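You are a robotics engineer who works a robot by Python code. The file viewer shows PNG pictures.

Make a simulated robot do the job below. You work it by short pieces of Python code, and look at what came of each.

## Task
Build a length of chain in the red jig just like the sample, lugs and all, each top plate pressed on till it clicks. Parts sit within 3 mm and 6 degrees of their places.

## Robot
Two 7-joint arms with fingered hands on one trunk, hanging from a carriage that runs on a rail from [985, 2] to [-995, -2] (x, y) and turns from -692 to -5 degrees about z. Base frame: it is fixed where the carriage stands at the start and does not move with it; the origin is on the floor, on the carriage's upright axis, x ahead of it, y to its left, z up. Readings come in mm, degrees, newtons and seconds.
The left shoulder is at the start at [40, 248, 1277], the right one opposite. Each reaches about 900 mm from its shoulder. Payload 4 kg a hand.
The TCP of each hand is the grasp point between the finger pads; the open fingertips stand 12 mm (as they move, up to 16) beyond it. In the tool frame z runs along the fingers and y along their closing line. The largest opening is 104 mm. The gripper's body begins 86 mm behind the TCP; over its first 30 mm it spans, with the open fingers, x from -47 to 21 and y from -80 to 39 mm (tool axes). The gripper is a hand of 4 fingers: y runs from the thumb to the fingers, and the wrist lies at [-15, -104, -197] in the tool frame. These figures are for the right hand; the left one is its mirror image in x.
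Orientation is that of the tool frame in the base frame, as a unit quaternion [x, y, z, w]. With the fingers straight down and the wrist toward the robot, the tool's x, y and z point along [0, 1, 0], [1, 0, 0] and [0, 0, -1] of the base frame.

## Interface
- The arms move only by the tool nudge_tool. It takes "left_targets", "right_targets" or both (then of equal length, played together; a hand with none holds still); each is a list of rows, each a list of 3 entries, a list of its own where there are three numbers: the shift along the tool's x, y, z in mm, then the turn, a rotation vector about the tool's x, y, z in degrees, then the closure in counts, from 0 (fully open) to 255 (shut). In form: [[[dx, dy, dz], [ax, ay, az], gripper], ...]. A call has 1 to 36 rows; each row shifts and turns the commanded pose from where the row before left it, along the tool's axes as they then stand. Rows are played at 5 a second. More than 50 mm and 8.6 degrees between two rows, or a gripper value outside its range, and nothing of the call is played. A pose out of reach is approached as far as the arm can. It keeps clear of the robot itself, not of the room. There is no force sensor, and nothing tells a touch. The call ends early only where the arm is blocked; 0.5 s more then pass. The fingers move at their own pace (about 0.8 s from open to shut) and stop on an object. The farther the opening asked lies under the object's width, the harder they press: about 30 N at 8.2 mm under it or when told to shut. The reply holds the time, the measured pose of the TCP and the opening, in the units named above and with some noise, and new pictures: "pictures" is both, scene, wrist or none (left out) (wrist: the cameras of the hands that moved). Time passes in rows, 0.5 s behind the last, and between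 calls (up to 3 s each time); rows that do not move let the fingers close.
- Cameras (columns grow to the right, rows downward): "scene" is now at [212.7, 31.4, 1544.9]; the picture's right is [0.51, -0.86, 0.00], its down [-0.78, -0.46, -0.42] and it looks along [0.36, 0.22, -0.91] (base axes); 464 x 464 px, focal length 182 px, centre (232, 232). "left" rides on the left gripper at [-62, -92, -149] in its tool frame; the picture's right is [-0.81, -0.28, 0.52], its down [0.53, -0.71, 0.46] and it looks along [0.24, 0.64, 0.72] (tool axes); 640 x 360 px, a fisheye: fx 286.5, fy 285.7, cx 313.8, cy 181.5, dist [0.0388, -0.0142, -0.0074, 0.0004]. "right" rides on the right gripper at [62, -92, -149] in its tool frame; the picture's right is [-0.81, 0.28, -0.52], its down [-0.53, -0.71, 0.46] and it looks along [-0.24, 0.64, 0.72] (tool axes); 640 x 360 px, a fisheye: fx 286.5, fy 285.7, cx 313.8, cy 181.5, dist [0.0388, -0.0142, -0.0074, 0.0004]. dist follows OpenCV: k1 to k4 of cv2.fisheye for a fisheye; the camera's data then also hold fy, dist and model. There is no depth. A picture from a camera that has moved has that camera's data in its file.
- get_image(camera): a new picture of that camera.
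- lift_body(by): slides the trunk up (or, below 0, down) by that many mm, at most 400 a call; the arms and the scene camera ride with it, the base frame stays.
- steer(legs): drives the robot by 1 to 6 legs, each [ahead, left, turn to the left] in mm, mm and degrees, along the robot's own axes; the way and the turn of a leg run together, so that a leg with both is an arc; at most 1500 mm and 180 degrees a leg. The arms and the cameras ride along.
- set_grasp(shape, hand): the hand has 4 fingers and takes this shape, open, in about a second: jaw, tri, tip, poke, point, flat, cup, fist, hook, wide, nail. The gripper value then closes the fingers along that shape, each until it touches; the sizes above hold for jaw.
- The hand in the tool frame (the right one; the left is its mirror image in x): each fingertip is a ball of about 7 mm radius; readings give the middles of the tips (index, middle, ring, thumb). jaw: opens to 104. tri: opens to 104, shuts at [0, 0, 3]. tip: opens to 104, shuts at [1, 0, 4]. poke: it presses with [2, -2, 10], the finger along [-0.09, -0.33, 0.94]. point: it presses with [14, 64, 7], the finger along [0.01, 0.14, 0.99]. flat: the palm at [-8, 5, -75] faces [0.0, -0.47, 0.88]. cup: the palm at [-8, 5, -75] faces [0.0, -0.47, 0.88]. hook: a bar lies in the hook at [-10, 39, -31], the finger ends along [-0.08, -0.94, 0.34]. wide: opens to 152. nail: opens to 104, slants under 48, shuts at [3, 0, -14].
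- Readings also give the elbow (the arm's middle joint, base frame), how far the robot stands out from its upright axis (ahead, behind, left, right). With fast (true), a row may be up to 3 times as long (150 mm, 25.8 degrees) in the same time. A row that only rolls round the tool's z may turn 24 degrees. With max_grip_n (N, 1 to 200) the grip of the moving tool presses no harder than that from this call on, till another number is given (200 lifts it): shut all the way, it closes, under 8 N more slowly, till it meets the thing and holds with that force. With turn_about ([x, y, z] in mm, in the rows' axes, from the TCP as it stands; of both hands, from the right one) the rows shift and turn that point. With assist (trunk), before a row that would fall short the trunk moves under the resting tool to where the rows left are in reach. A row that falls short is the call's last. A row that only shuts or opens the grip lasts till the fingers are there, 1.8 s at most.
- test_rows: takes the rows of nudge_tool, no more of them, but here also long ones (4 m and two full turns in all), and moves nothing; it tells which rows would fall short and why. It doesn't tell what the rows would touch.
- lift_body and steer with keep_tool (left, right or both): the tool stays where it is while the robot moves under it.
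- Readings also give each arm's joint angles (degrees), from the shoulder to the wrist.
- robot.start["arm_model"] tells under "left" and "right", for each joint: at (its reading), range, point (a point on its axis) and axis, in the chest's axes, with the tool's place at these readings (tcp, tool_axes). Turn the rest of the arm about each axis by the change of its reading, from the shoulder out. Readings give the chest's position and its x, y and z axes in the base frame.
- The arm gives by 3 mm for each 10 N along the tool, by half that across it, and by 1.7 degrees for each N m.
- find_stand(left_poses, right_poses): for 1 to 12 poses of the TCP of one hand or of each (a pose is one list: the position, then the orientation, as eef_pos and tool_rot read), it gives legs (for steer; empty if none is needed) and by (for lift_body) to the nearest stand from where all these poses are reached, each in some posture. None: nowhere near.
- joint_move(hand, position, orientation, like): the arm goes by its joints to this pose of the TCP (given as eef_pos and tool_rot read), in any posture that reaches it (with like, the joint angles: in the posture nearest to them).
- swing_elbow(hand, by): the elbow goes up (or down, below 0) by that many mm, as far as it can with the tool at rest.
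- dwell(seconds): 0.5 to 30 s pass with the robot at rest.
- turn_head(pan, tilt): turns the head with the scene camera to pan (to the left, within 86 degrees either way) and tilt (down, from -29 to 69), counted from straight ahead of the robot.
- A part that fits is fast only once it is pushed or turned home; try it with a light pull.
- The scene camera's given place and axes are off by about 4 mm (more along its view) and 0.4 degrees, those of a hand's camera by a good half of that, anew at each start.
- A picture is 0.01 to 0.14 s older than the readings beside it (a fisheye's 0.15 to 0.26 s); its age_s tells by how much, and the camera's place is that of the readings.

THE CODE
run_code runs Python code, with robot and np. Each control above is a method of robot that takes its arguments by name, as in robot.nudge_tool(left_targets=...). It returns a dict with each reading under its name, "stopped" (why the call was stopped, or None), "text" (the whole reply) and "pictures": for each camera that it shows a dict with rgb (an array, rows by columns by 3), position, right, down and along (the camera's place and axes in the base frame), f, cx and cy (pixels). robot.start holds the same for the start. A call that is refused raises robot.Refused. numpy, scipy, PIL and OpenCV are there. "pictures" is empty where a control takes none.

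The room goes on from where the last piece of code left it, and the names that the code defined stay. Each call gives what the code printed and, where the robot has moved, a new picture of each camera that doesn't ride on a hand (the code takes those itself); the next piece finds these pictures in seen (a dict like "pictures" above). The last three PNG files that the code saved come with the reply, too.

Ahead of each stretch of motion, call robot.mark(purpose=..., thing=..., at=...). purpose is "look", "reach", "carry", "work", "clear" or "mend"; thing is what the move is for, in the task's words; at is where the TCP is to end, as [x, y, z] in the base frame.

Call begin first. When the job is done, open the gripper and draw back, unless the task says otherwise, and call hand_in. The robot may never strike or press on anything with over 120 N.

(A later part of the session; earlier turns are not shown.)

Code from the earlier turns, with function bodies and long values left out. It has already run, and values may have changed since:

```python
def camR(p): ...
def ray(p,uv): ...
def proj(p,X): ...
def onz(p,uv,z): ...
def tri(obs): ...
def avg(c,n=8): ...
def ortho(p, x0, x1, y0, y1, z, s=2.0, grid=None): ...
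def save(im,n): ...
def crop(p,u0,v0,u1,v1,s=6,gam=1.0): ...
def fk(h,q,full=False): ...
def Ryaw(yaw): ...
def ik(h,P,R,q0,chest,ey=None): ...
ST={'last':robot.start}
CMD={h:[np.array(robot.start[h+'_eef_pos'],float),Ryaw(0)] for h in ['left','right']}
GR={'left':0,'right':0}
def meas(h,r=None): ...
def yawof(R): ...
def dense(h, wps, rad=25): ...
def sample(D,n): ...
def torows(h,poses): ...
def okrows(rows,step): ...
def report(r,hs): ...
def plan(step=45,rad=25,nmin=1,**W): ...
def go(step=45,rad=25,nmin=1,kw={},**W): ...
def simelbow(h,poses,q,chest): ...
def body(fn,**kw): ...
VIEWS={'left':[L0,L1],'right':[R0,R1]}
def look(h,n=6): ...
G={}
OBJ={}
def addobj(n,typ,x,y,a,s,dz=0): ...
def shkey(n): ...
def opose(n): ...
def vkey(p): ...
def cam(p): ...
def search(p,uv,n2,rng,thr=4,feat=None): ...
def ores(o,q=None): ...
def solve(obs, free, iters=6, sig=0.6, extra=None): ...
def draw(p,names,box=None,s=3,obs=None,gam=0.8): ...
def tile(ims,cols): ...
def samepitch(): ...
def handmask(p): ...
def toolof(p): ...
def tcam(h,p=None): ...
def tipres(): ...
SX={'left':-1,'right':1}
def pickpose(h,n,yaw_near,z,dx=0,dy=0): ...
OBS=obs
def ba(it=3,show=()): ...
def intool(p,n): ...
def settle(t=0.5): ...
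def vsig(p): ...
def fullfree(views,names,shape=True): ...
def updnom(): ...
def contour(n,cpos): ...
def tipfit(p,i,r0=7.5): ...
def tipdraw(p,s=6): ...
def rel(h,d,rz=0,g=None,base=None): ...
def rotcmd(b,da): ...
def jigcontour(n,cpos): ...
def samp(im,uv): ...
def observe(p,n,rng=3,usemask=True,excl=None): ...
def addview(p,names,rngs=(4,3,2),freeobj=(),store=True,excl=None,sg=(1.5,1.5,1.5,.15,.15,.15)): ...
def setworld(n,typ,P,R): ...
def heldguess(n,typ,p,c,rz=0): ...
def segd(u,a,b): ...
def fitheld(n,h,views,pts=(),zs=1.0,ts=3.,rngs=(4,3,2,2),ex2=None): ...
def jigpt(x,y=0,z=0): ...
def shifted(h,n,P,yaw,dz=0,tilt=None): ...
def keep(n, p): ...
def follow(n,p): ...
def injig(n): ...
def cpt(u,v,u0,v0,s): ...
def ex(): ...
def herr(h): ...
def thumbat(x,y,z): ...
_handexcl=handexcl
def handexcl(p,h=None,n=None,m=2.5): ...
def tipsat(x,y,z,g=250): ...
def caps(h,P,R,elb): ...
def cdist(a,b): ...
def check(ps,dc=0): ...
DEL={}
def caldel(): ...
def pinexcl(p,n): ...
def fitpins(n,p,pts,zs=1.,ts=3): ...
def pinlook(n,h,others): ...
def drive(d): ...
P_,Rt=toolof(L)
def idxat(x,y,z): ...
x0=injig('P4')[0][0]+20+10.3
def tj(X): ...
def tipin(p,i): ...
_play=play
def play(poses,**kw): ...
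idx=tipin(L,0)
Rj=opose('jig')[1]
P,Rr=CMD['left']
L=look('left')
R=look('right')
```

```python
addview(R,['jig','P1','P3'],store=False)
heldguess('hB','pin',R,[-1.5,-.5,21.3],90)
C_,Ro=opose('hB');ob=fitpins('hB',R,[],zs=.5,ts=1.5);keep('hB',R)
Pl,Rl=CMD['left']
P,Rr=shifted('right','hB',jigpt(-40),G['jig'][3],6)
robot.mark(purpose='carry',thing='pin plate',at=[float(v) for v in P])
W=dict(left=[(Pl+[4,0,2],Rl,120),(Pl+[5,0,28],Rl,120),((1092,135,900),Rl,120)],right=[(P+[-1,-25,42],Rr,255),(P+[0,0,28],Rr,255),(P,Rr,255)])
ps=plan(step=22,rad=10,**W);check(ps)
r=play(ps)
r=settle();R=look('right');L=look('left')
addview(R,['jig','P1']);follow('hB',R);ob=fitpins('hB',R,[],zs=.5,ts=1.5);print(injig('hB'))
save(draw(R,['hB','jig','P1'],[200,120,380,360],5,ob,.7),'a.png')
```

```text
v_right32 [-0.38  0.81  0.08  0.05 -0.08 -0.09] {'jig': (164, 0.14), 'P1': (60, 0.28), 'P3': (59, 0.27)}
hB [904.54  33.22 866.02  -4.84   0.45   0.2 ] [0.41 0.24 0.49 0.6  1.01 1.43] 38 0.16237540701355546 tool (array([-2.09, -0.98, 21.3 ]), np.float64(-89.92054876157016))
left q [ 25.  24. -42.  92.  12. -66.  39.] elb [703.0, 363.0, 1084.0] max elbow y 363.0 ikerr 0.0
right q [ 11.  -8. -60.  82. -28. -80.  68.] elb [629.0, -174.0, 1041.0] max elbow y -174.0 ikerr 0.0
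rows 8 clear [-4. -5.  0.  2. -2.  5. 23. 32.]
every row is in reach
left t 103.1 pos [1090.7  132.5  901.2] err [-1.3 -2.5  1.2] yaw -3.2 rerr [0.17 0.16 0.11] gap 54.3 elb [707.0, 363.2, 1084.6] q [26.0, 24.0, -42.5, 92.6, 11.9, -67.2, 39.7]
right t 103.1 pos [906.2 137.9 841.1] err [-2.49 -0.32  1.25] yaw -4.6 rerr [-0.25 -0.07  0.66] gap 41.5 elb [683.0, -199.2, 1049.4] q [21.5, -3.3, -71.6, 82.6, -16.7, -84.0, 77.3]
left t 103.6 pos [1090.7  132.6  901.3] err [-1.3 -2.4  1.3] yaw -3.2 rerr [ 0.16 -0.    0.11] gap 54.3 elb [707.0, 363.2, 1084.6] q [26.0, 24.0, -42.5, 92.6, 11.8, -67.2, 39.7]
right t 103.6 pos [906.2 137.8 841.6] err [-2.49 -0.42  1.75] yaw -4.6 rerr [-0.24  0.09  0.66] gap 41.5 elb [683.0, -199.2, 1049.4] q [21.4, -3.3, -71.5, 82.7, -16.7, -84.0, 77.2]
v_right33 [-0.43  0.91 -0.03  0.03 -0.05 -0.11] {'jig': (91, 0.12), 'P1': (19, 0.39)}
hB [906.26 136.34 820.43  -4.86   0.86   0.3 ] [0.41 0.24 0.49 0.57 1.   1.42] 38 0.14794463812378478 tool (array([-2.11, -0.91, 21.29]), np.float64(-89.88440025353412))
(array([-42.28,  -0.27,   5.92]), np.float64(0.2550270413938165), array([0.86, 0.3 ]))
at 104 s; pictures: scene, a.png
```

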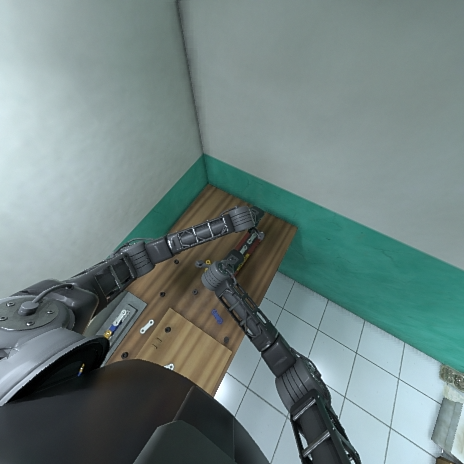

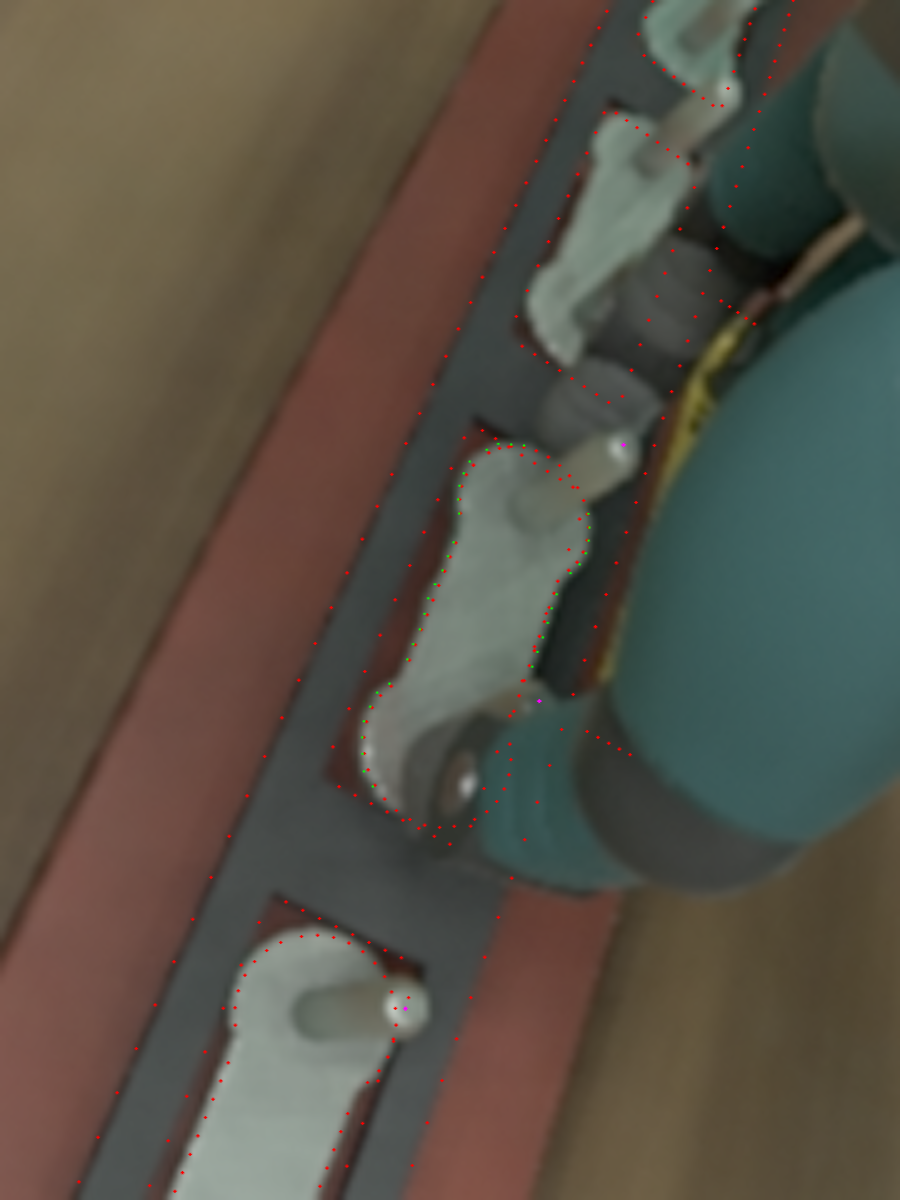

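```python
def pinstep(z,gain=1.):
    global R
    keep('hB',R);c=injig('hB')[0];t=c+gain*(np.array([-40,0,0])-c)
    P,Rr=shifted('right','hB',jigpt(t[0],t[1]),G['jig'][3],z)
    r=play({'right':[(P,Rr,255)]})
    r=settle();R=look('right');addview(R,['jig','P1']);follow('hB',R);ob=fitpins('hB',R,[],zs=.5,ts=1.5);c=injig('hB');print(c);return c[0]
c=pinstep(3.0,.8)
if abs(c[0]+40)<.9 and abs(c[1])<.9: c=pinstep(0,.7)
save(draw(R,['hB','jig','P1'],[200,170,360,340],6,None,.7),'a.png')
```

```text
right t 104.3 pos [909.3 138.5 839.1] err [-1.24  0.24  2.18] yaw -5.3 rerr [-0.16  0.01  0.27] gap 41.9 elb [686.5, -198.6, 1054.1] q [23.0, -3.2, -72.9, 81.8, -15.2, -84.2, 78.9]
left t 104.8 pos [1090.7  132.6  901.3] err [-1.3 -2.4  1.3] yaw -3.2 rerr [ 0.16 -0.    0.11] gap 54.3 elb [707.0, 363.2, 1084.6] q [26.0, 24.0, -42.5, 92.6, 11.8, -67.2, 39.7]
right t 104.8 pos [909.5 138.5 839.2] err [-1.04  0.24  2.28] yaw -5.3 rerr [-0.16  0.01  0.27] gap 42.7 elb [686.5, -198.6, 1054.1] q [22.9, -3.2, -72.8, 81.8, -15.2, -84.2, 78.9]
v_right34 [ 0.1   1.44 -0.3   0.05 -0.05 -0.05] {'jig': (89, 0.1), 'P1': (17, 0.37)}
hB [909.41 136.17 818.2   -6.69   0.94   0.53] [0.5  0.26 0.5  0.55 1.2  1.43] 34 0.17391890696933843 tool (array([-2.36,  0.15, 21.26]), np.float64(-88.5501747798468))
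(array([-39.12,  -0.16,   3.7 ]), np.float64(-1.572671402275688), array([0.94, 0.53]))
right t 105.4 pos [908.5 138.2 834.7] err [-1.37 -0.25  1.48] yaw -3.7 rerr [-0.16  0.01  0.23] gap 43.2 elb [692.9, -203.7, 1055.3] q [24.3, -2.3, -74.7, 81.9, -13.5, -83.3, 79.5]
left t 105.9 pos [1090.9  132.8  901.3] err [-1.1 -2.2  1.3] yaw -3.2 rerr [ 0.16 -0.    0.11] gap 54.3 elb [707.0, 363.2, 1084.6] q [26.0, 24.0, -42.5, 92.6, 11.8, -67.2, 39.7]
right t 105.9 pos [908.6 138.3 834.8] err [-1.27 -0.15  1.58] yaw -3.8 rerr [-0.08  0.08  0.15] gap 42.6 elb [692.9, -203.7, 1055.3] q [24.3, -2.3, -74.6, 81.9, -13.4, -83.3, 79.4]
v_right35 [-0.45  2.41  0.41  0.07 -0.1  -0.05] {'jig': (83, 0.12), 'P1': (17, 0.4)}
hB [909.09 135.72 814.63  -6.21   1.02   0.72] [0.51 0.26 0.5  0.56 1.19 1.43] 33 0.19871971422804965 tool (array([-3.06,  0.47, 21.23]), np.float64(-87.58536245189981))
(array([-39.4 ,  -0.63,   0.13]), np.float64(-1.0896455726329748), array([1.02, 0.72]))
at 106 s; pictures: scene, a.png
```

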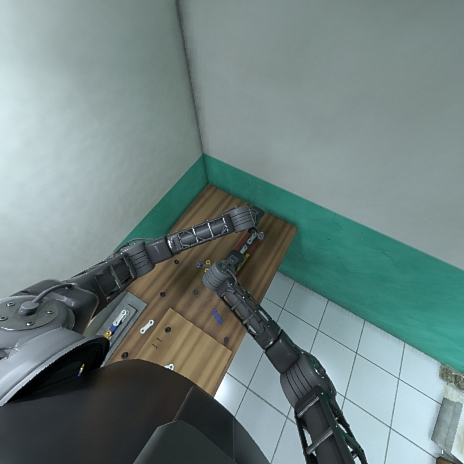

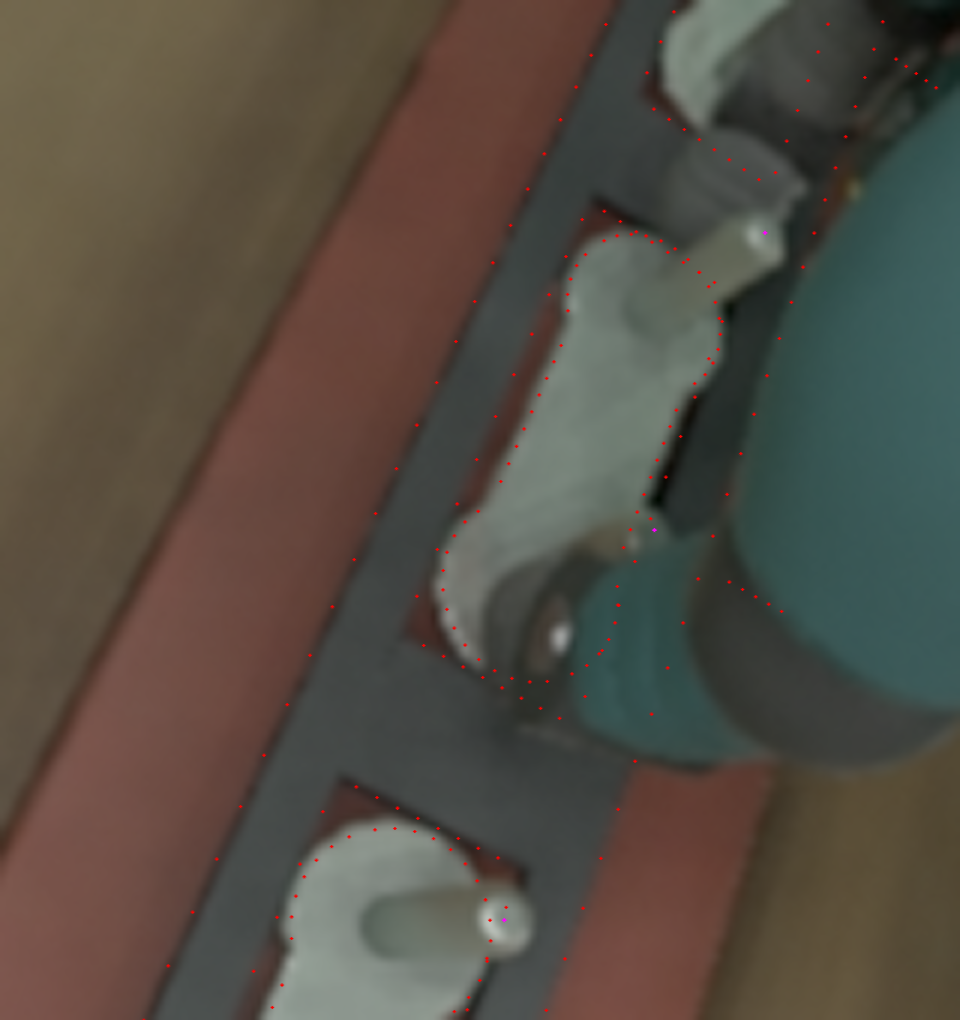

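```python
P,Rr=CMD['right']
robot.mark(purpose='clear',thing='pin plate',at=[905,137,880])
r=play({'right':[(P+[-1,0,0],Rr,132),(P+[-1.8,0,0],Rr,132),(P+[-1.8,0,0],Rr,132),(P+[-1.5,0,7],Rr,128),(P+[-1,0,22],Rr,125),(P+[-1,0,42],Rr,120)]})
r=settle();R=look('right');L=look('left')
addview(R,['jig']);addview(L,['jig'])
setworld('P2','pin',jigpt(-40),opose('jig')[1])
save(tile([draw(R,['P1','P2','P3','P4'],[190,90,390,360],4,None,.7),draw(L,['P4','P3'],[320,250,450,360],6,None,.7)],2),'a.png')
```

```text
right t 107.5 pos [907.6 138.7 876.2] err [-1.27  0.25  0.98] yaw -3.7 rerr [-0.08  0.08  0.23] gap 53.6 elb [709.3, -208.1, 1062.9] q [28.1, -1.1, -76.0, 88.3, -9.3, -89.6, 79.2]
left t 108.0 pos [1090.8  132.8  901.4] err [-1.2 -2.2  1.4] yaw -3.2 rerr [ 0.16 -0.    0.11] gap 54.3 elb [707.0, 363.2, 1084.6] q [26.0, 24.1, -42.5, 92.7, 11.9, -67.3, 39.7]
right t 108.0 pos [907.6 138.7 875.9] err [-1.27  0.25  0.68] yaw -3.7 rerr [-0.16  0.17  0.23] gap 56.3 elb [709.3, -208.1, 1062.9] q [28.1, -1.2, -76.0, 88.2, -9.3, -89.6, 79.2]
v_right36 [ 0.01  1.3   0.2   0.05 -0.13 -0.08] {'jig': (87, 0.09)}
v_left30 [-0.26  0.56 -0.06  0.03  0.02 -0.04] {'jig': (59, 0.08)}
at 108 s; pictures: scene, a.png
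```

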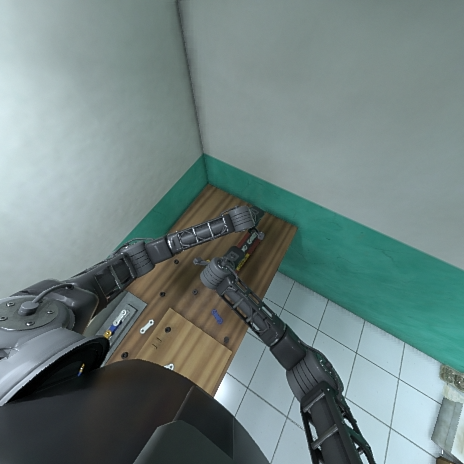

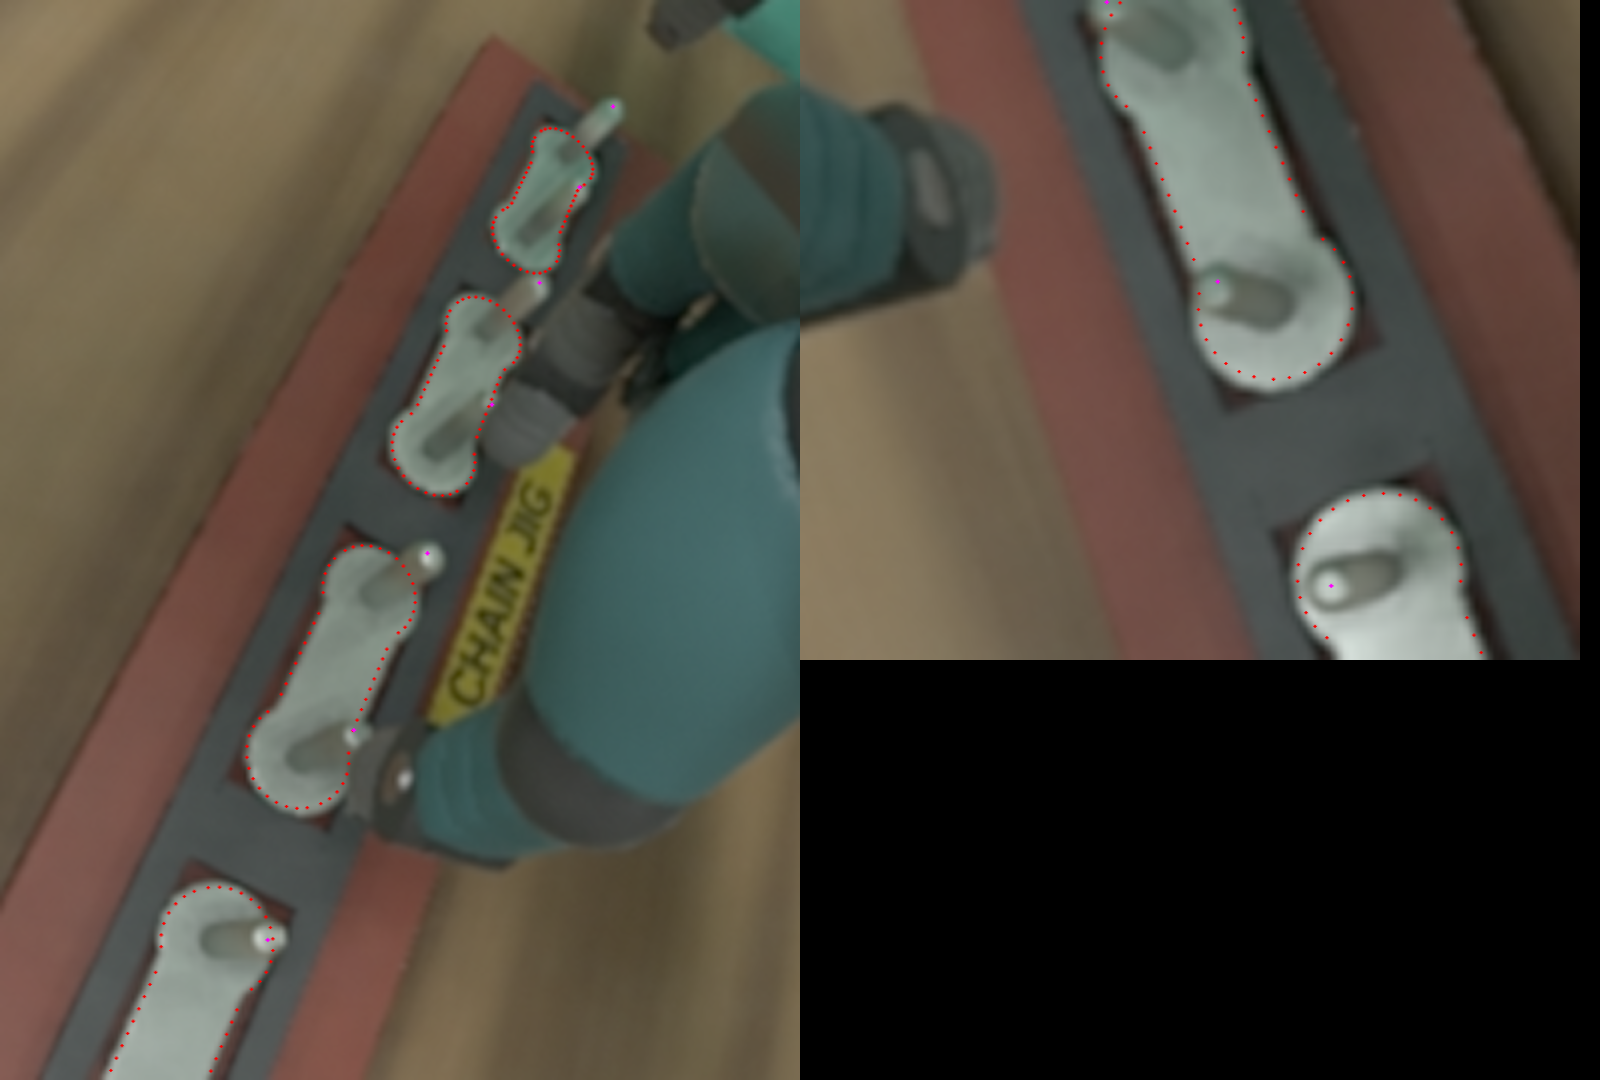

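```python
def coreex(p):
    handexcl_=_handexcl(p,p['h'],None,4);return handexcl_
for n,vs in(('P1',[R]),('P2',[R]),('P3',[R,L]),('P4',[R,L])):
    for it in range(2):
        ob=[observe(p,n,2,False,(lambda X,uv,T,p=p:pinexcl(p,n)(X,uv,T)|(segd(uv,(280,285),(330,270))<18)*(p is R)|(segd(uv,(315,195),(340,170))<14)*(p is R))) for p in vs];ob=[o for o in ob if o]
        solve(ob,{n:([0,1,3],None,1)},3)
    print(n,injig(n)[:2],[len(o['uv']) for o in ob])
ba(3,show=['jig','sh_jig','b5','b6']);caldel()
robot.mark(purpose='reach',thing='blue inner plates',at=[696,81,794])
for h in('left','right'):
    r=robot.set_grasp(shape='nail',hand=h);GR[h]=0
ST['last']=r
dc=290
W=dict(left=[((696+dc,81,868),Ryaw(G['b6'][3]-90),197)],right=[((860,125,880),Ryaw(10),80),((400+dc,88,868),Ryaw(G['b5'][3]+90),197)])
ps=plan(**W);check(ps)
```

```text
P1 (array([-120.59,    0.44,    0.47]), np.float64(-0.20440812961871302)) [29]
P2 (array([-40.28,  -0.76,   0.  ]), np.float64(-0.07938292499700594)) [43]
P3 (array([40.9 ,  0.19,  0.47]), np.float64(0.42470425678571644)) [36, 19]
P4 (array([119.64,   0.23,   0.  ]), np.float64(-1.1573654444383266)) [44, 54]
mount_left [-0.12  3.93  4.17 -0.22  0.08 -0.23] [0.67 0.58 0.88 0.03 0.03 0.03]
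mount_right [ 1.34  1.2   0.15 -0.07  0.04  0.05] [0.65 0.58 0.89 0.03 0.03 0.03]
zs [799.44 808.5   -1.1    0.  ] [1.23 1.23 1.22]
jig [948.21 132.39 814.24  -5.17   0.     0.  ] [0.12 0.13 0.03]
sh_jig [  1.    31.6   11.61   2.22 165.06  19.05 -45.4   45.15 -34.5  -21.5 ] [0.05 0.04 0.1  0.06 0.04 0.07 0.13 1.   1.  ]
b5 [400.34  88.38   0.    -5.8    0.     0.  ] [0.17 0.18 0.1 ]
b6 [695.94  80.81   0.    67.79   0.     0.  ] [0.15 0.14 0.14]
left [-0.87 -0.96  0.03] [ 0.37 -0.32 -0.34  0.27  0.05]
right [-0.67 -1.3   0.08] [-0.53 -0.68  0.51  0.56  0.12]
left q [ 17.  30. -49. 105.  14. -60.  32.] elb [656.0, 394.0, 1075.0] max elbow y 394.0 ikerr 0.0
right q [  43.   26. -105.  120.   21.  -51.   25.] elb [756.0, -360.0, 1120.0] max elbow y -225.0 ikerr 0.0
rows 12 clear [22. 51. 64. 70. 75. 80. 84. 88. 91. 93. 95. 96.]
every row is in reach
at 110 s; pictures: scene
```

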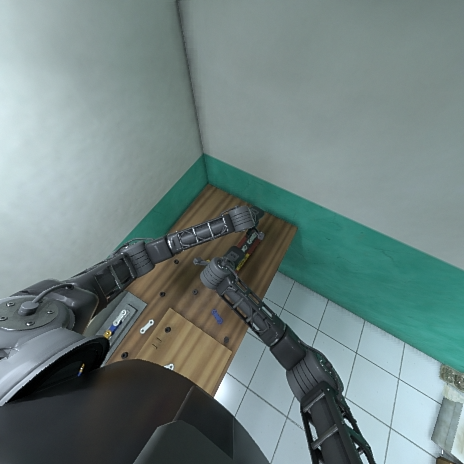

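```python
OBS[:]=[o for o in OBS if o['n'] not in('P1','P2','P3','P4')]
_ff2=fullfree
def fullfree(views,names,shape=True):
    F=_ff2(views,names,shape);F['zs']=([0,1,2],[800,G['zs'][1],G['zs'][2]],[.01,5,5]);return F
ba(4,show=['jig']);caldel()
for n in('P1','P2','P3','P4'): OBJ[n]['s']=2;G[n][2]=G['jig'][2]
for h,i in(('left',6),('right',6),('left',5),('right',5)):
    p=VIEWS[h][i];print(h,i,'board in tool z',toolof(p)[0][2]-G['zs'][1])
p=VIEWS['left'][10];print('rim contact',toolof(p)[0][2]-jigpt(0,0,2.2)[2])
R8=VIEWS['right'][8]
for u in[(580,5),(740,115),(900,228)]: print(onz(cam(R8),np.array(u)/2.2,800))
for h in VIEWS:
    for p in VIEWS[h][4:]:
        if vkey(p) in G and any(o['p'] is p for o in OBS): print(h,p['id'],toolof(p)[0]-p['cmd'][0],toolof(p)[0]-p['meas'][0])
```

```text
mount_left [-0.41  3.68  3.78 -0.22  0.08 -0.23] [0.17 0.17 0.17 0.03 0.03 0.03]
mount_right [ 1.63  0.95 -0.25 -0.07  0.04  0.05] [0.17 0.17 0.16 0.03 0.03 0.03]
zs [800.   809.06  -0.55   0.  ] [0.01 0.12 0.14]
jig [948.22 132.4  814.24  -5.17   0.     0.  ] [0.12 0.13 0.03]
left [-0.65 -0.6   0.01] [ 0.41 -0.2  -0.36  0.18  0.02]
right [-0.89 -0.96  0.06] [-0.56 -0.56  0.53  0.47  0.09]
left 6 board in tool z -6.65526966090647
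right 6 board in tool z -5.298073322465939
left 5 board in tool z -6.84714655383209
right 5 board in tool z -5.994607332380383
rim contact -5.698617546351329
[689.38 499.6  800.  ]
[831.8  485.43 800.  ]
[990.31 493.8  800.  ]
left 4 [-1.16 -0.15 -1.32] [ 0.02 -0.04 -0.92]
left 5 [-0.99  0.04  0.22] [-1.32 -1.14  0.32]
left 6 [ 1.23 -1.64  1.91] [ 1.3  -0.52  0.61]
left 8 [ 0.87 -1.15  0.06] [ 0.77  0.25 -0.14]
left 9 [ 1.08 -2.7  -0.11] [ 1.11 -1.3   0.42]
left 10 [ 1.31 -2.08  1.87] [ 0.23 -0.94 -0.1 ]
left 11 [ 0.51 -2.26  0.09] [0.63 0.38 0.52]
left 13 [ 0.41 -2.28  0.16] [0.53 0.46 0.7 ]
left 14 [ 0.38 -2.49  0.14] [0.6  0.35 0.67]
left 16 [ 0.94 -2.    0.21] [-0.34  0.55  1.25]
left 17 [ 0.51 -2.43 -0.13] [2.03 0.11 0.5 ]
left 18 [ 0.53 -2.53 -0.13] [2.05 0.01 0.6 ]
left 19 [ 0.49 -2.46 -0.12] [2.11 0.08 0.61]
left 20 [ 0.39 -3.43 -1.41] [-1.28 -0.83 -0.11]
left 21 [ 1.22 -3.75 -0.17] [ 0.07 -1.19  0.19]
left 22 [ 0.68 -2.96  0.54] [-0.35 -0.44 -0.1 ]
left 23 [-0.68 -2.28  0.36] [-0.08  0.22 -1.04]
left 24 [-0.1  -2.82 -0.06] [-0.3  -1.32  0.84]
left 25 [ 0.03 -3.41  1.27] [-0.23 -1.59  0.18]
left 26 [ 1.27 -2.7   1.16] [-0.07  0.05 -0.26]
left 27 [ 0.87 -4.    0.82] [-0.58 -0.05 -1.99]
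left 28 [ 0.35 -3.19  0.7 ] [ 0.52 -0.96 -0.43]
left 30 [-0.9  -2.77 -0.01] [ 0.3  -0.57 -1.41]
right 4 [-2.92  0.22  0.32] [-0.28 -1.39 -0.98]
right 5 [-1.15  0.89  1.07] [-0.3   0.46 -0.63]
right 6 [0.15 0.75 3.27] [-0.65 -0.87  1.37]
right 8 [0.08 0.44 0.14] [-1.92 -0.16 -0.06]
right 9 [-0.01  0.46 -0.02] [-2.01 -0.14 -0.12]
right 10 [ 0.05  0.38 -0.12] [-1.95 -0.12 -0.12]
right 11 [ 0.1   0.49 -0.02] [-1.9  -0.11 -0.22]
right 12 [-2.05 -1.37  0.02] [-1.61 -0.73  0.46]
right 13 [-1.6  -1.6  -0.45] [-0.29 -0.43  0.9 ]
right 14 [-2.   -2.15  1.26] [-0.29 -0.2   0.32]
right 15 [-1.31  0.03  1.61] [-0.74 -0.88  0.76]
right 16 [-1.35 -0.26  2.95] [ 0.02 -0.56 -0.3 ]
right 17 [-2.64 -2.26  1.88] [-0.91 -0.07  0.75]
right 18 [-1.41 -1.89  1.08] [-0.75  0.27 -0.24]
right 19 [-2.31 -1.92  1.63] [-0.42 -1.48  0.01]
right 20 [-0.47 -0.21  2.06] [-0.2  -1.17 -0.24]
right 23 [-2.    1.33  2.63] [-0.73 -1.5  -0.07]
right 24 [-1.34 -0.96  2.76] [-1.32 -0.11 -0.16]
right 28 [0.28 0.13 2.21] [1.15 0.16 0.07]
right 29 [0.63 0.06 2.19] [1.4  0.09 0.05]
right 30 [0.6  0.08 2.17] [1.37 0.12 0.13]
right 31 [0.63 0.01 2.2 ] [1.4  0.14 0.06]
right 32 [0.68 0.06 2.11] [ 1.36  0.09 -0.03]
right 33 [-1.54 -0.1   1.81] [0.95 0.31 0.05]
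right 34 [-1.37  0.04  2.61] [-0.33 -0.21  0.33]
right 35 [-1.08 -0.13  2.18] [0.19 0.02 0.6 ]
right 36 [-0.76  0.03  1.84] [ 0.51 -0.22  1.16]
at 110 s; pictures: none, as the robot has not moved
```

```python
r=play(ps)
r=drive(-dc)
```

```text
left t 115.3 pos [986.9  78.1 869.7] err [ 0.9 -2.9  1.7] yaw -21.8 rerr [0.19 0.13 0.45] gap 27.3 elb [655.9, 387.4, 1070.8] q [17.0, 29.3, -49.1, 105.1, 13.1, -61.4, 32.2]
right t 115.3 pos [690.1  86.3 872. ] err [ 0.1 -1.7  4. ] yaw 84.4 rerr [-0.23 -0.1   0.18] gap 24.7 elb [750.8, -365.4, 1117.8] q [42.5, 26.1, -103.8, 121.0, 21.7, -51.5, 23.3]
chest [221.1, -0.6, 1347.9] [534.0, 94.0, 465.0, 432.0]
left t 117.6 pos [696.1  78.6 869.1] err [ 1.35 -2.85  1.1 ] yaw -21.6 rerr [0.13 0.22 0.47] gap 24.2 elb [363.5, 389.1, 1069.4] q [17.0, 29.3, -49.1, 105.1, 13.1, -61.4, 32.2]
right t 117.6 pos [398.4  86.  870.7] err [-0.34 -1.75  2.7 ] yaw 84.5 rerr [-0.34  0.02  0.16] gap 23.3 elb [464.1, -366.1, 1120.2] q [42.5, 26.1, -103.8, 120.9, 21.8, -51.5, 23.4]
at 118 s; pictures: scene
```

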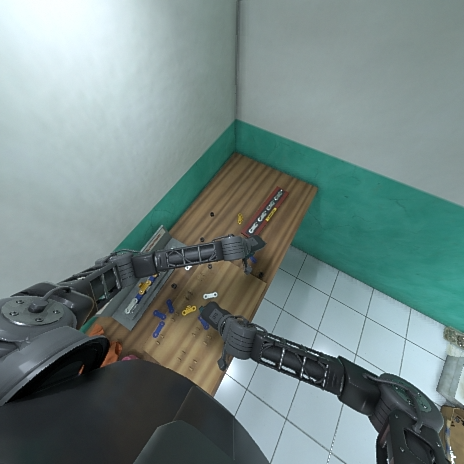

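```python
r=settle();R=look('right');L=look('left')
addview(R,['b5','b4','b1','b2','b3','g1'],rngs=(5,3,2));addview(L,['jig','r6','b6'],rngs=(5,3,2))
save(draw(R,['b5','b4','b1','b2','b3','g1'],[0,0,640,360],2.3),'a.png')
z=G['zs'][1]
save(tile([ortho(cam(VIEWS['right'][0]),330,450,45,150,z+6,6,10),ortho(cam(VIEWS['right'][25]),330,450,45,150,z+6,6,10),ortho(cam(R),330,450,45,150,z+6,6,10),ortho(cam(R),330,450,45,150,z,6,10)],2),'b.png')
```

```text
left t 118.1 pos [695.8  78.9 869.2] err [ 1.05 -2.55  1.2 ] yaw -21.6 rerr [0.29 0.19 0.47] gap 24.2 elb [362.1, 387.7, 1071.3] q [17.0, 29.3, -49.1, 105.1, 13.1, -61.4, 32.2]
right t 118.1 pos [398.1  86.4 870.9] err [-0.64 -1.35  2.9 ] yaw 84.5 rerr [-0.23 -0.1   0.16] gap 23.3 elb [464.1, -366.1, 1120.2] q [42.5, 26.1, -103.7, 120.9, 21.8, -51.5, 23.4]
v_right37 [-0.66 -0.74 -0.5   0.07  0.1  -0.16] {'b5': (51, 0.34), 'b4': (90, 0.22), 'b1': (89, 0.36), 'b2': (57, 0.98), 'b3': (89, 0.64), 'g1': (81, 0.18)}
v_left31 [-0.45 -0.55  0.19 -0.07  0.06  0.21] {'r6': (30, 0.3), 'b6': (55, 0.17)}
at 118 s; pictures: scene, a.png, b.png
```

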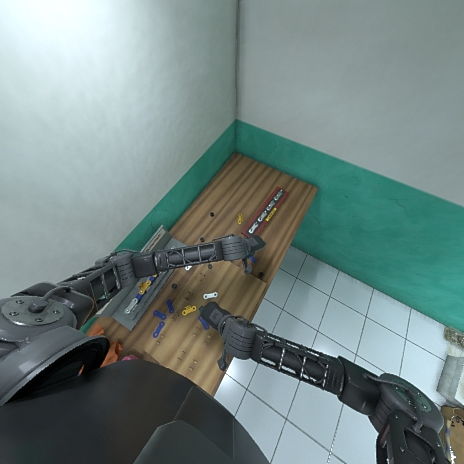

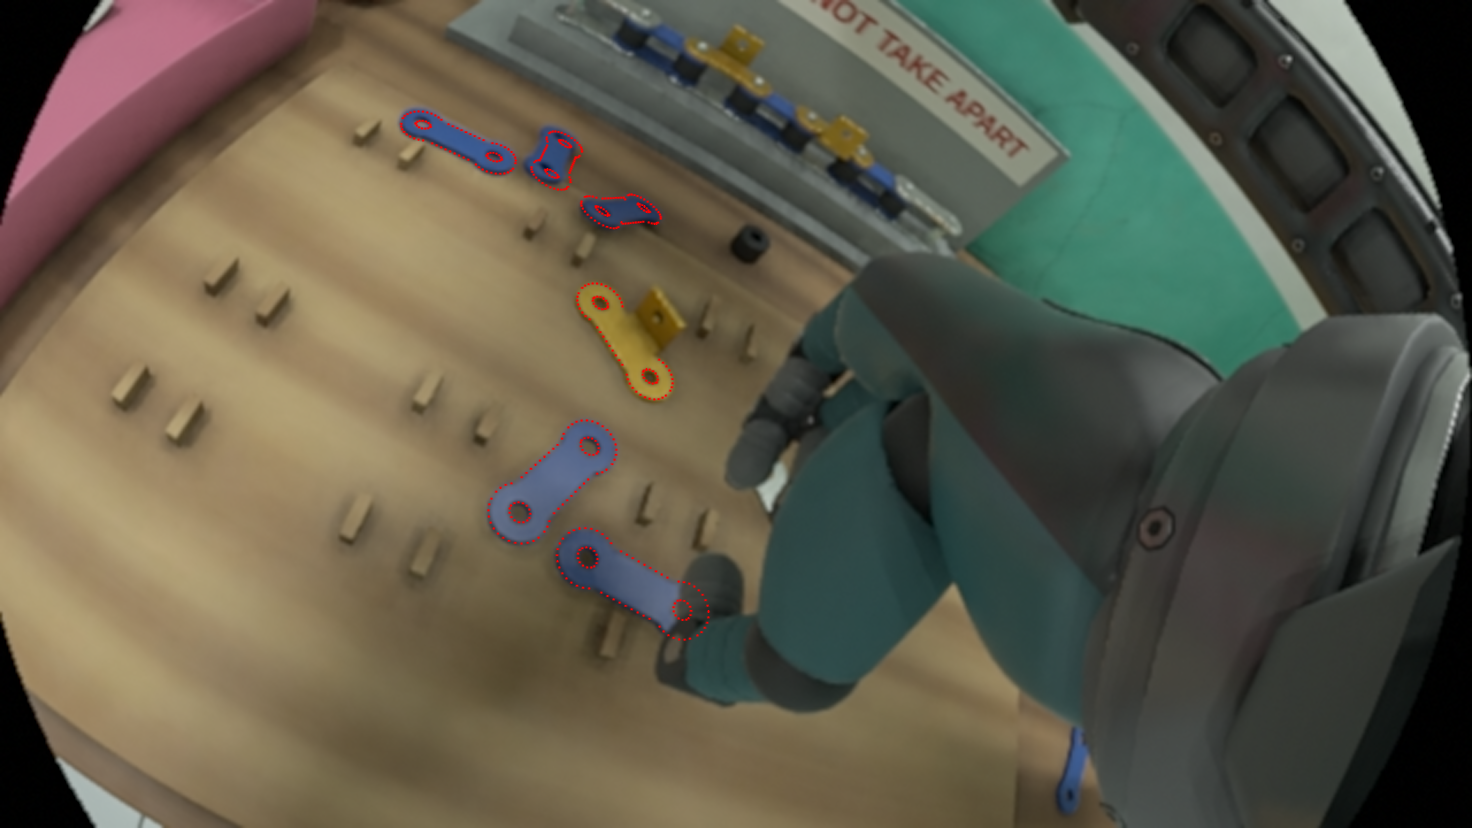

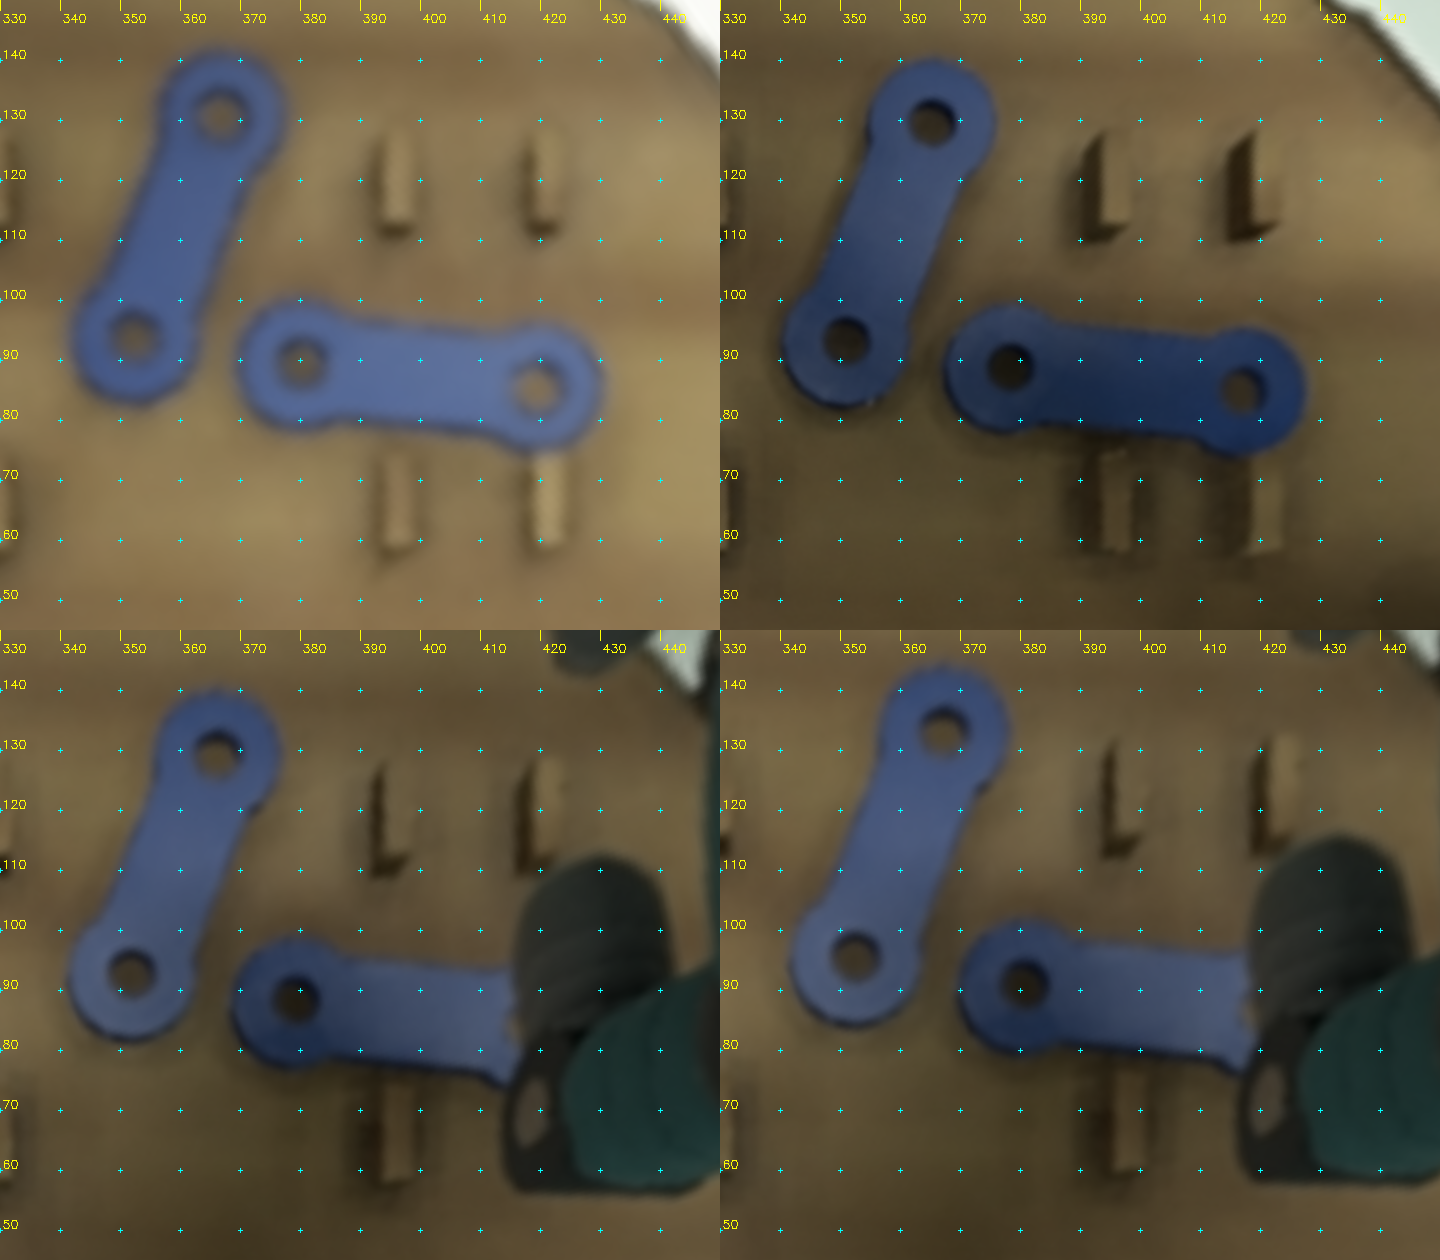

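```python
NZ={'left':-6.6,'right':-6.3}   # surface height in the tool frame when the nails stand on it
def nailpose(h,n,yaw_near,above,s=0.,dyaw=0.,dy=-1.):
    a=G[n][3]+90;a=a+180*round((yaw_near-a)/180)+dyaw
    if OBJ[n]['typ']=='rol': a=yaw_near
    Rr=Ryaw(a);C_,Ro=opose(n)
    return C_+Ro[:,0]*s-Rr@(np.array([SX[h]*2.7,dy,NZ[h]+above])+DEL[h]*[1,1,0]),Rr
def tracked(h,P): return P-herr(h)
pl=nailpose('left','b6',-20,7);pr=nailpose('right','b5',85,9,9.,.8)
print(pl[0],pr[0],herr('left'),herr('right'))
robot.mark(purpose='reach',thing='blue inner plates',at=[float(v) for v in pr[0]])
r=go(step=22,left=[(tracked('left',pl[0])+[0,0,20],pl[1],197),(tracked('left',pl[0]),pl[1],197)],right=[(tracked('right',pr[0])+[0,0,20],pr[1],197),(tracked('right',pr[0]),pr[1],197)])
def looks():
    global L,R
    r=robot.dwell(seconds=.5);ST['last']=r;L=look('left');R=look('right');return r
def fitflat(p,n,rngs=(4,3,2),free=(0,1,3)):
    for rng in rngs:
        o=observe(p,n,rng,False,handexcl(p,p['h'],n));solve([o],{n:(list(free),None,3)},2)
    print(n,G[n],len(o['uv']),round(float(np.median(np.abs(ores(o)))),2));return o
looks()
addview(R,['b4','b1','g1'],store=False);addview(L,['r6','jig'],store=False)
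oR=fitflat(R,'b5');oL=fitflat(L,'b6')
for h,p,n in(('left',L,'b6'),('right',R,'b5')): print(intool(p,n)[0]-DEL[h],intool(p,n)[1],herr(h))
save(np.hstack([draw(L,['b6'],[270,150,390,320],6,[oL],.7),draw(R,['b5'],[230,150,350,320],6,[oR],.7)]),'a.png')
```

```text
[698.69  83.31 800.4 ] [411.28  89.26 811.76] [ 0.9  -2.95  0.86] [-1.2  -2.7   2.55]
left t 119.5 pos [699.3  82.  801. ] err [ 1.51 -4.26  1.46] yaw -21.6 rerr [0.13 0.22 0.61] gap 24.2 elb [356.7, 373.3, 1062.1] q [15.2, 26.6, -50.3, 94.0, 10.2, -51.3, 31.6]
right t 119.5 pos [412.7  89.9 811.6] err [ 0.22 -2.06  2.38] yaw 85.2 rerr [-0.22  0.12  0.19] gap 23.3 elb [454.8, -353.4, 1105.9] q [40.0, 24.0, -104.9, 109.9, 21.4, -43.2, 20.1]
v_right38 [-0.16 -1.72 -1.63  0.13  0.01 -0.08] {'b4': (90, 0.2), 'b1': (76, 0.47), 'g1': (81, 0.14)}
v_left32 [ 0.57 -0.94 -0.47 -0.01 -0.03 -0.04] {'r6': (36, 0.16), 'jig': (24, 0.04)}
b5 [400.29  88.77   0.    -5.7    0.     0.  ] 60 0.27
b6 [696.67  80.26   0.    67.59   0.     0.  ] 48 0.24
[-2.24 -1.51  1.19] 0.8245651370390021 [ 1.91 -4.09  1.66]
[12.25 -1.21  2.28] 0.8194344433995298 [-0.69 -1.99  2.19]
at 120 s; pictures: scene, a.png
```

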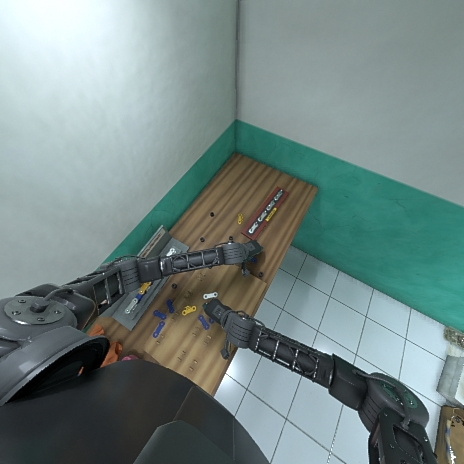

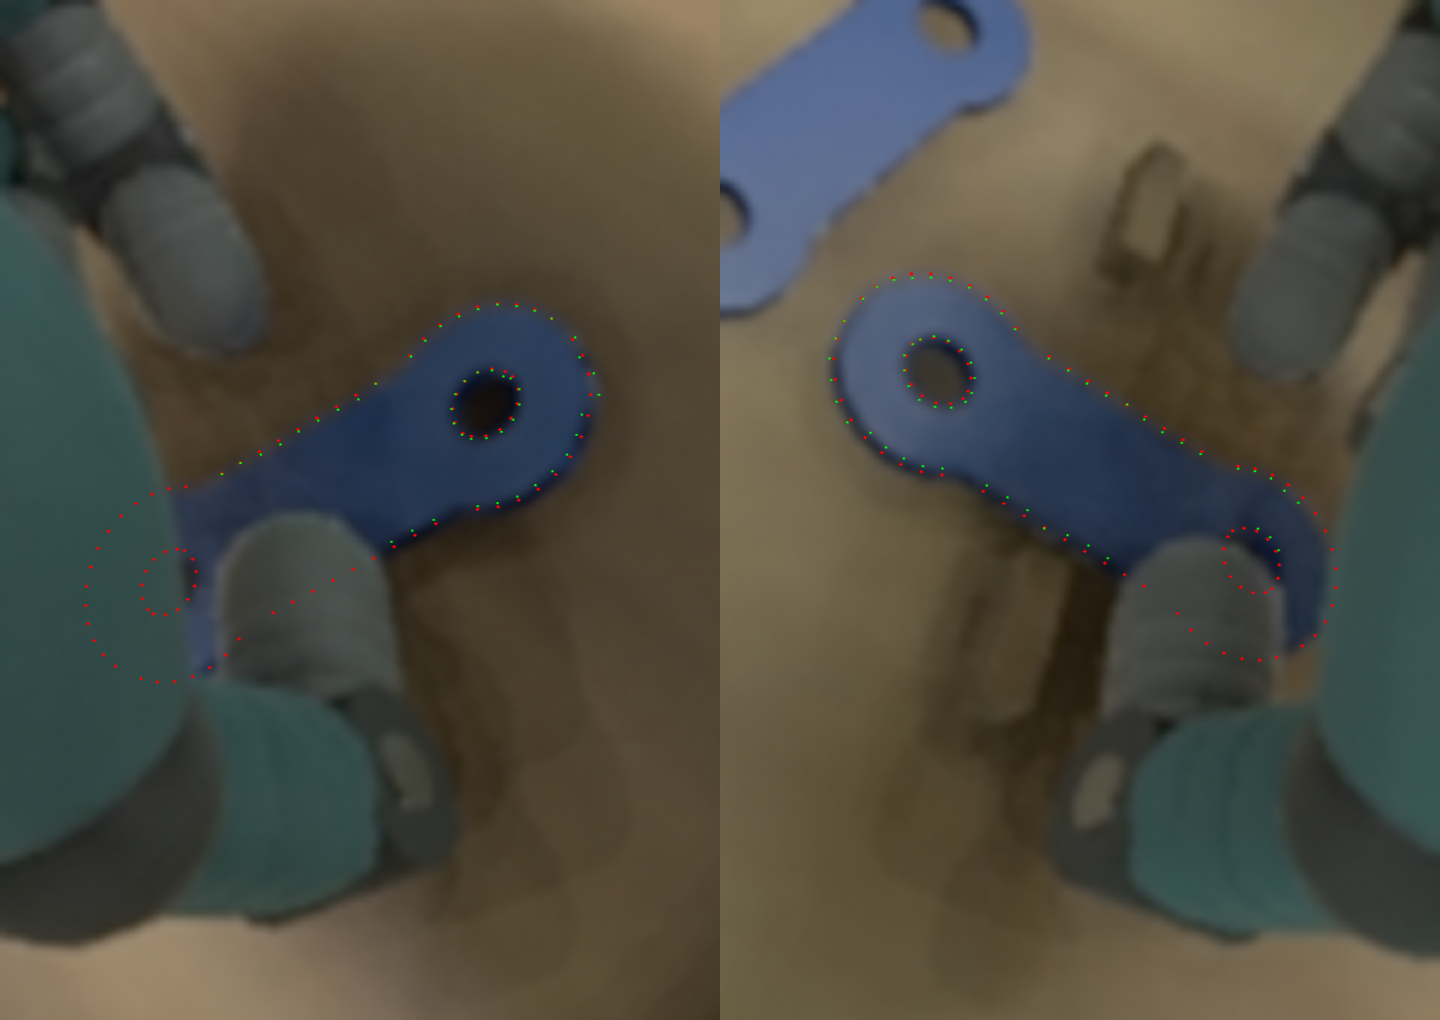

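```python
def nailgrab(D):
    # D: hand -> tool shift to the contact; presses 2 mm, shuts, reports
    r=play({h:[rel(h,[d[0],d[1],d[2]*.6]),rel(h,[d[0],d[1],d[2]+2.]),rel(h,[d[0],d[1],d[2]+2.]),rel(h,[d[0],d[1],d[2]+2.],g=255)] for h,d in D.items()},max_grip_n=5)
    r=robot.dwell(seconds=.6);ST['last']=r;report(r,list(D));print([r[h+'_fingertips'] for h in D]);return r
r=nailgrab({'left':[0.3,0,7.8],'right':[0.6,0,8.6]})
L=look('left');R=look('right')
addview(R,['b4','b1','g1'],store=False);addview(L,['r6','jig'],store=False)
oR=fitflat(R,'b5');oL=fitflat(L,'b6')
for h,p,n in(('left',L,'b6'),('right',R,'b5')): print(intool(p,n)[0]-DEL[h],intool(p,n)[1],herr(h))
save(np.hstack([draw(L,['b6'],[270,150,390,320],6,[oL],.7),draw(R,['b5'],[230,150,350,320],6,[oR],.7)]),'a.png')
```

```text
left t 122.5 pos [699.8  84.2 793.5] err [ 1.89 -2.34  3.76] yaw -21.6 rerr [0.13 0.22 0.61] gap 12.2 elb [355.3, 370.7, 1061.3] q [15.0, 26.3, -50.4, 92.8, 9.8, -50.1, 31.6]
right t 122.5 pos [412.3  90.8 801.8] err [ 0.42 -1.21  3.18] yaw 85.3 rerr [-0.23  0.01  0.3 ] gap 12.5 elb [448.8, -350.1, 1102.4] q [39.3, 23.7, -105.2, 108.3, 20.9, -41.9, 19.7]
left t 123.1 pos [700.1  83.4 793.7] err [ 2.19 -3.14  3.96] yaw -21.6 rerr [0.13 0.22 0.61] gap 11.6 elb [355.3, 370.7, 1061.3] q [15.0, 26.3, -50.4, 92.8, 9.9, -50.2, 31.6]
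right t 123.1 pos [412.3  90.8 801.8] err [ 0.42 -1.21  3.18] yaw 85.3 rerr [-0.11  0.12  0.3 ] gap 12.5 elb [448.8, -350.1, 1102.4] q [39.2, 23.8, -105.1, 108.3, 20.9, -41.8, 19.8]
[[[-3.3, 11.9, -13.2], [8.8, -4.9, -56.3], [24.5, -5.6, -63.4], [-2.1, -17.1, -14.8]], [[2.9, 13.3, -14.0], [-7.8, -2.6, -57.3], [-23.9, -5.3, -63.9], [3.0, -14.7, -15.3]]]
v_right39 [ 0.03 -0.55 -1.66  0.06  0.06  0.  ] {'b4': (90, 0.21), 'b1': (49, 0.54), 'g1': (81, 0.17)}
v_left33 [ 0.83 -1.74  0.57 -0.04 -0.07  0.01] {'r6': (36, 0.18), 'jig': (25, 0.05)}
b5 [400.07  88.94   0.    -4.01   0.     0.  ] 50 0.23
b6 [695.82  79.46   0.    67.95   0.     0.  ] 43 0.34
[-4.01 -1.33 -6.71] 0.4884072960935981 [ 1.42 -3.44  3.56]
[11.28 -1.33 -7.84] -0.71660601822947 [-1.28 -1.65  2.65]
at 123 s; pictures: scene, a.png
```

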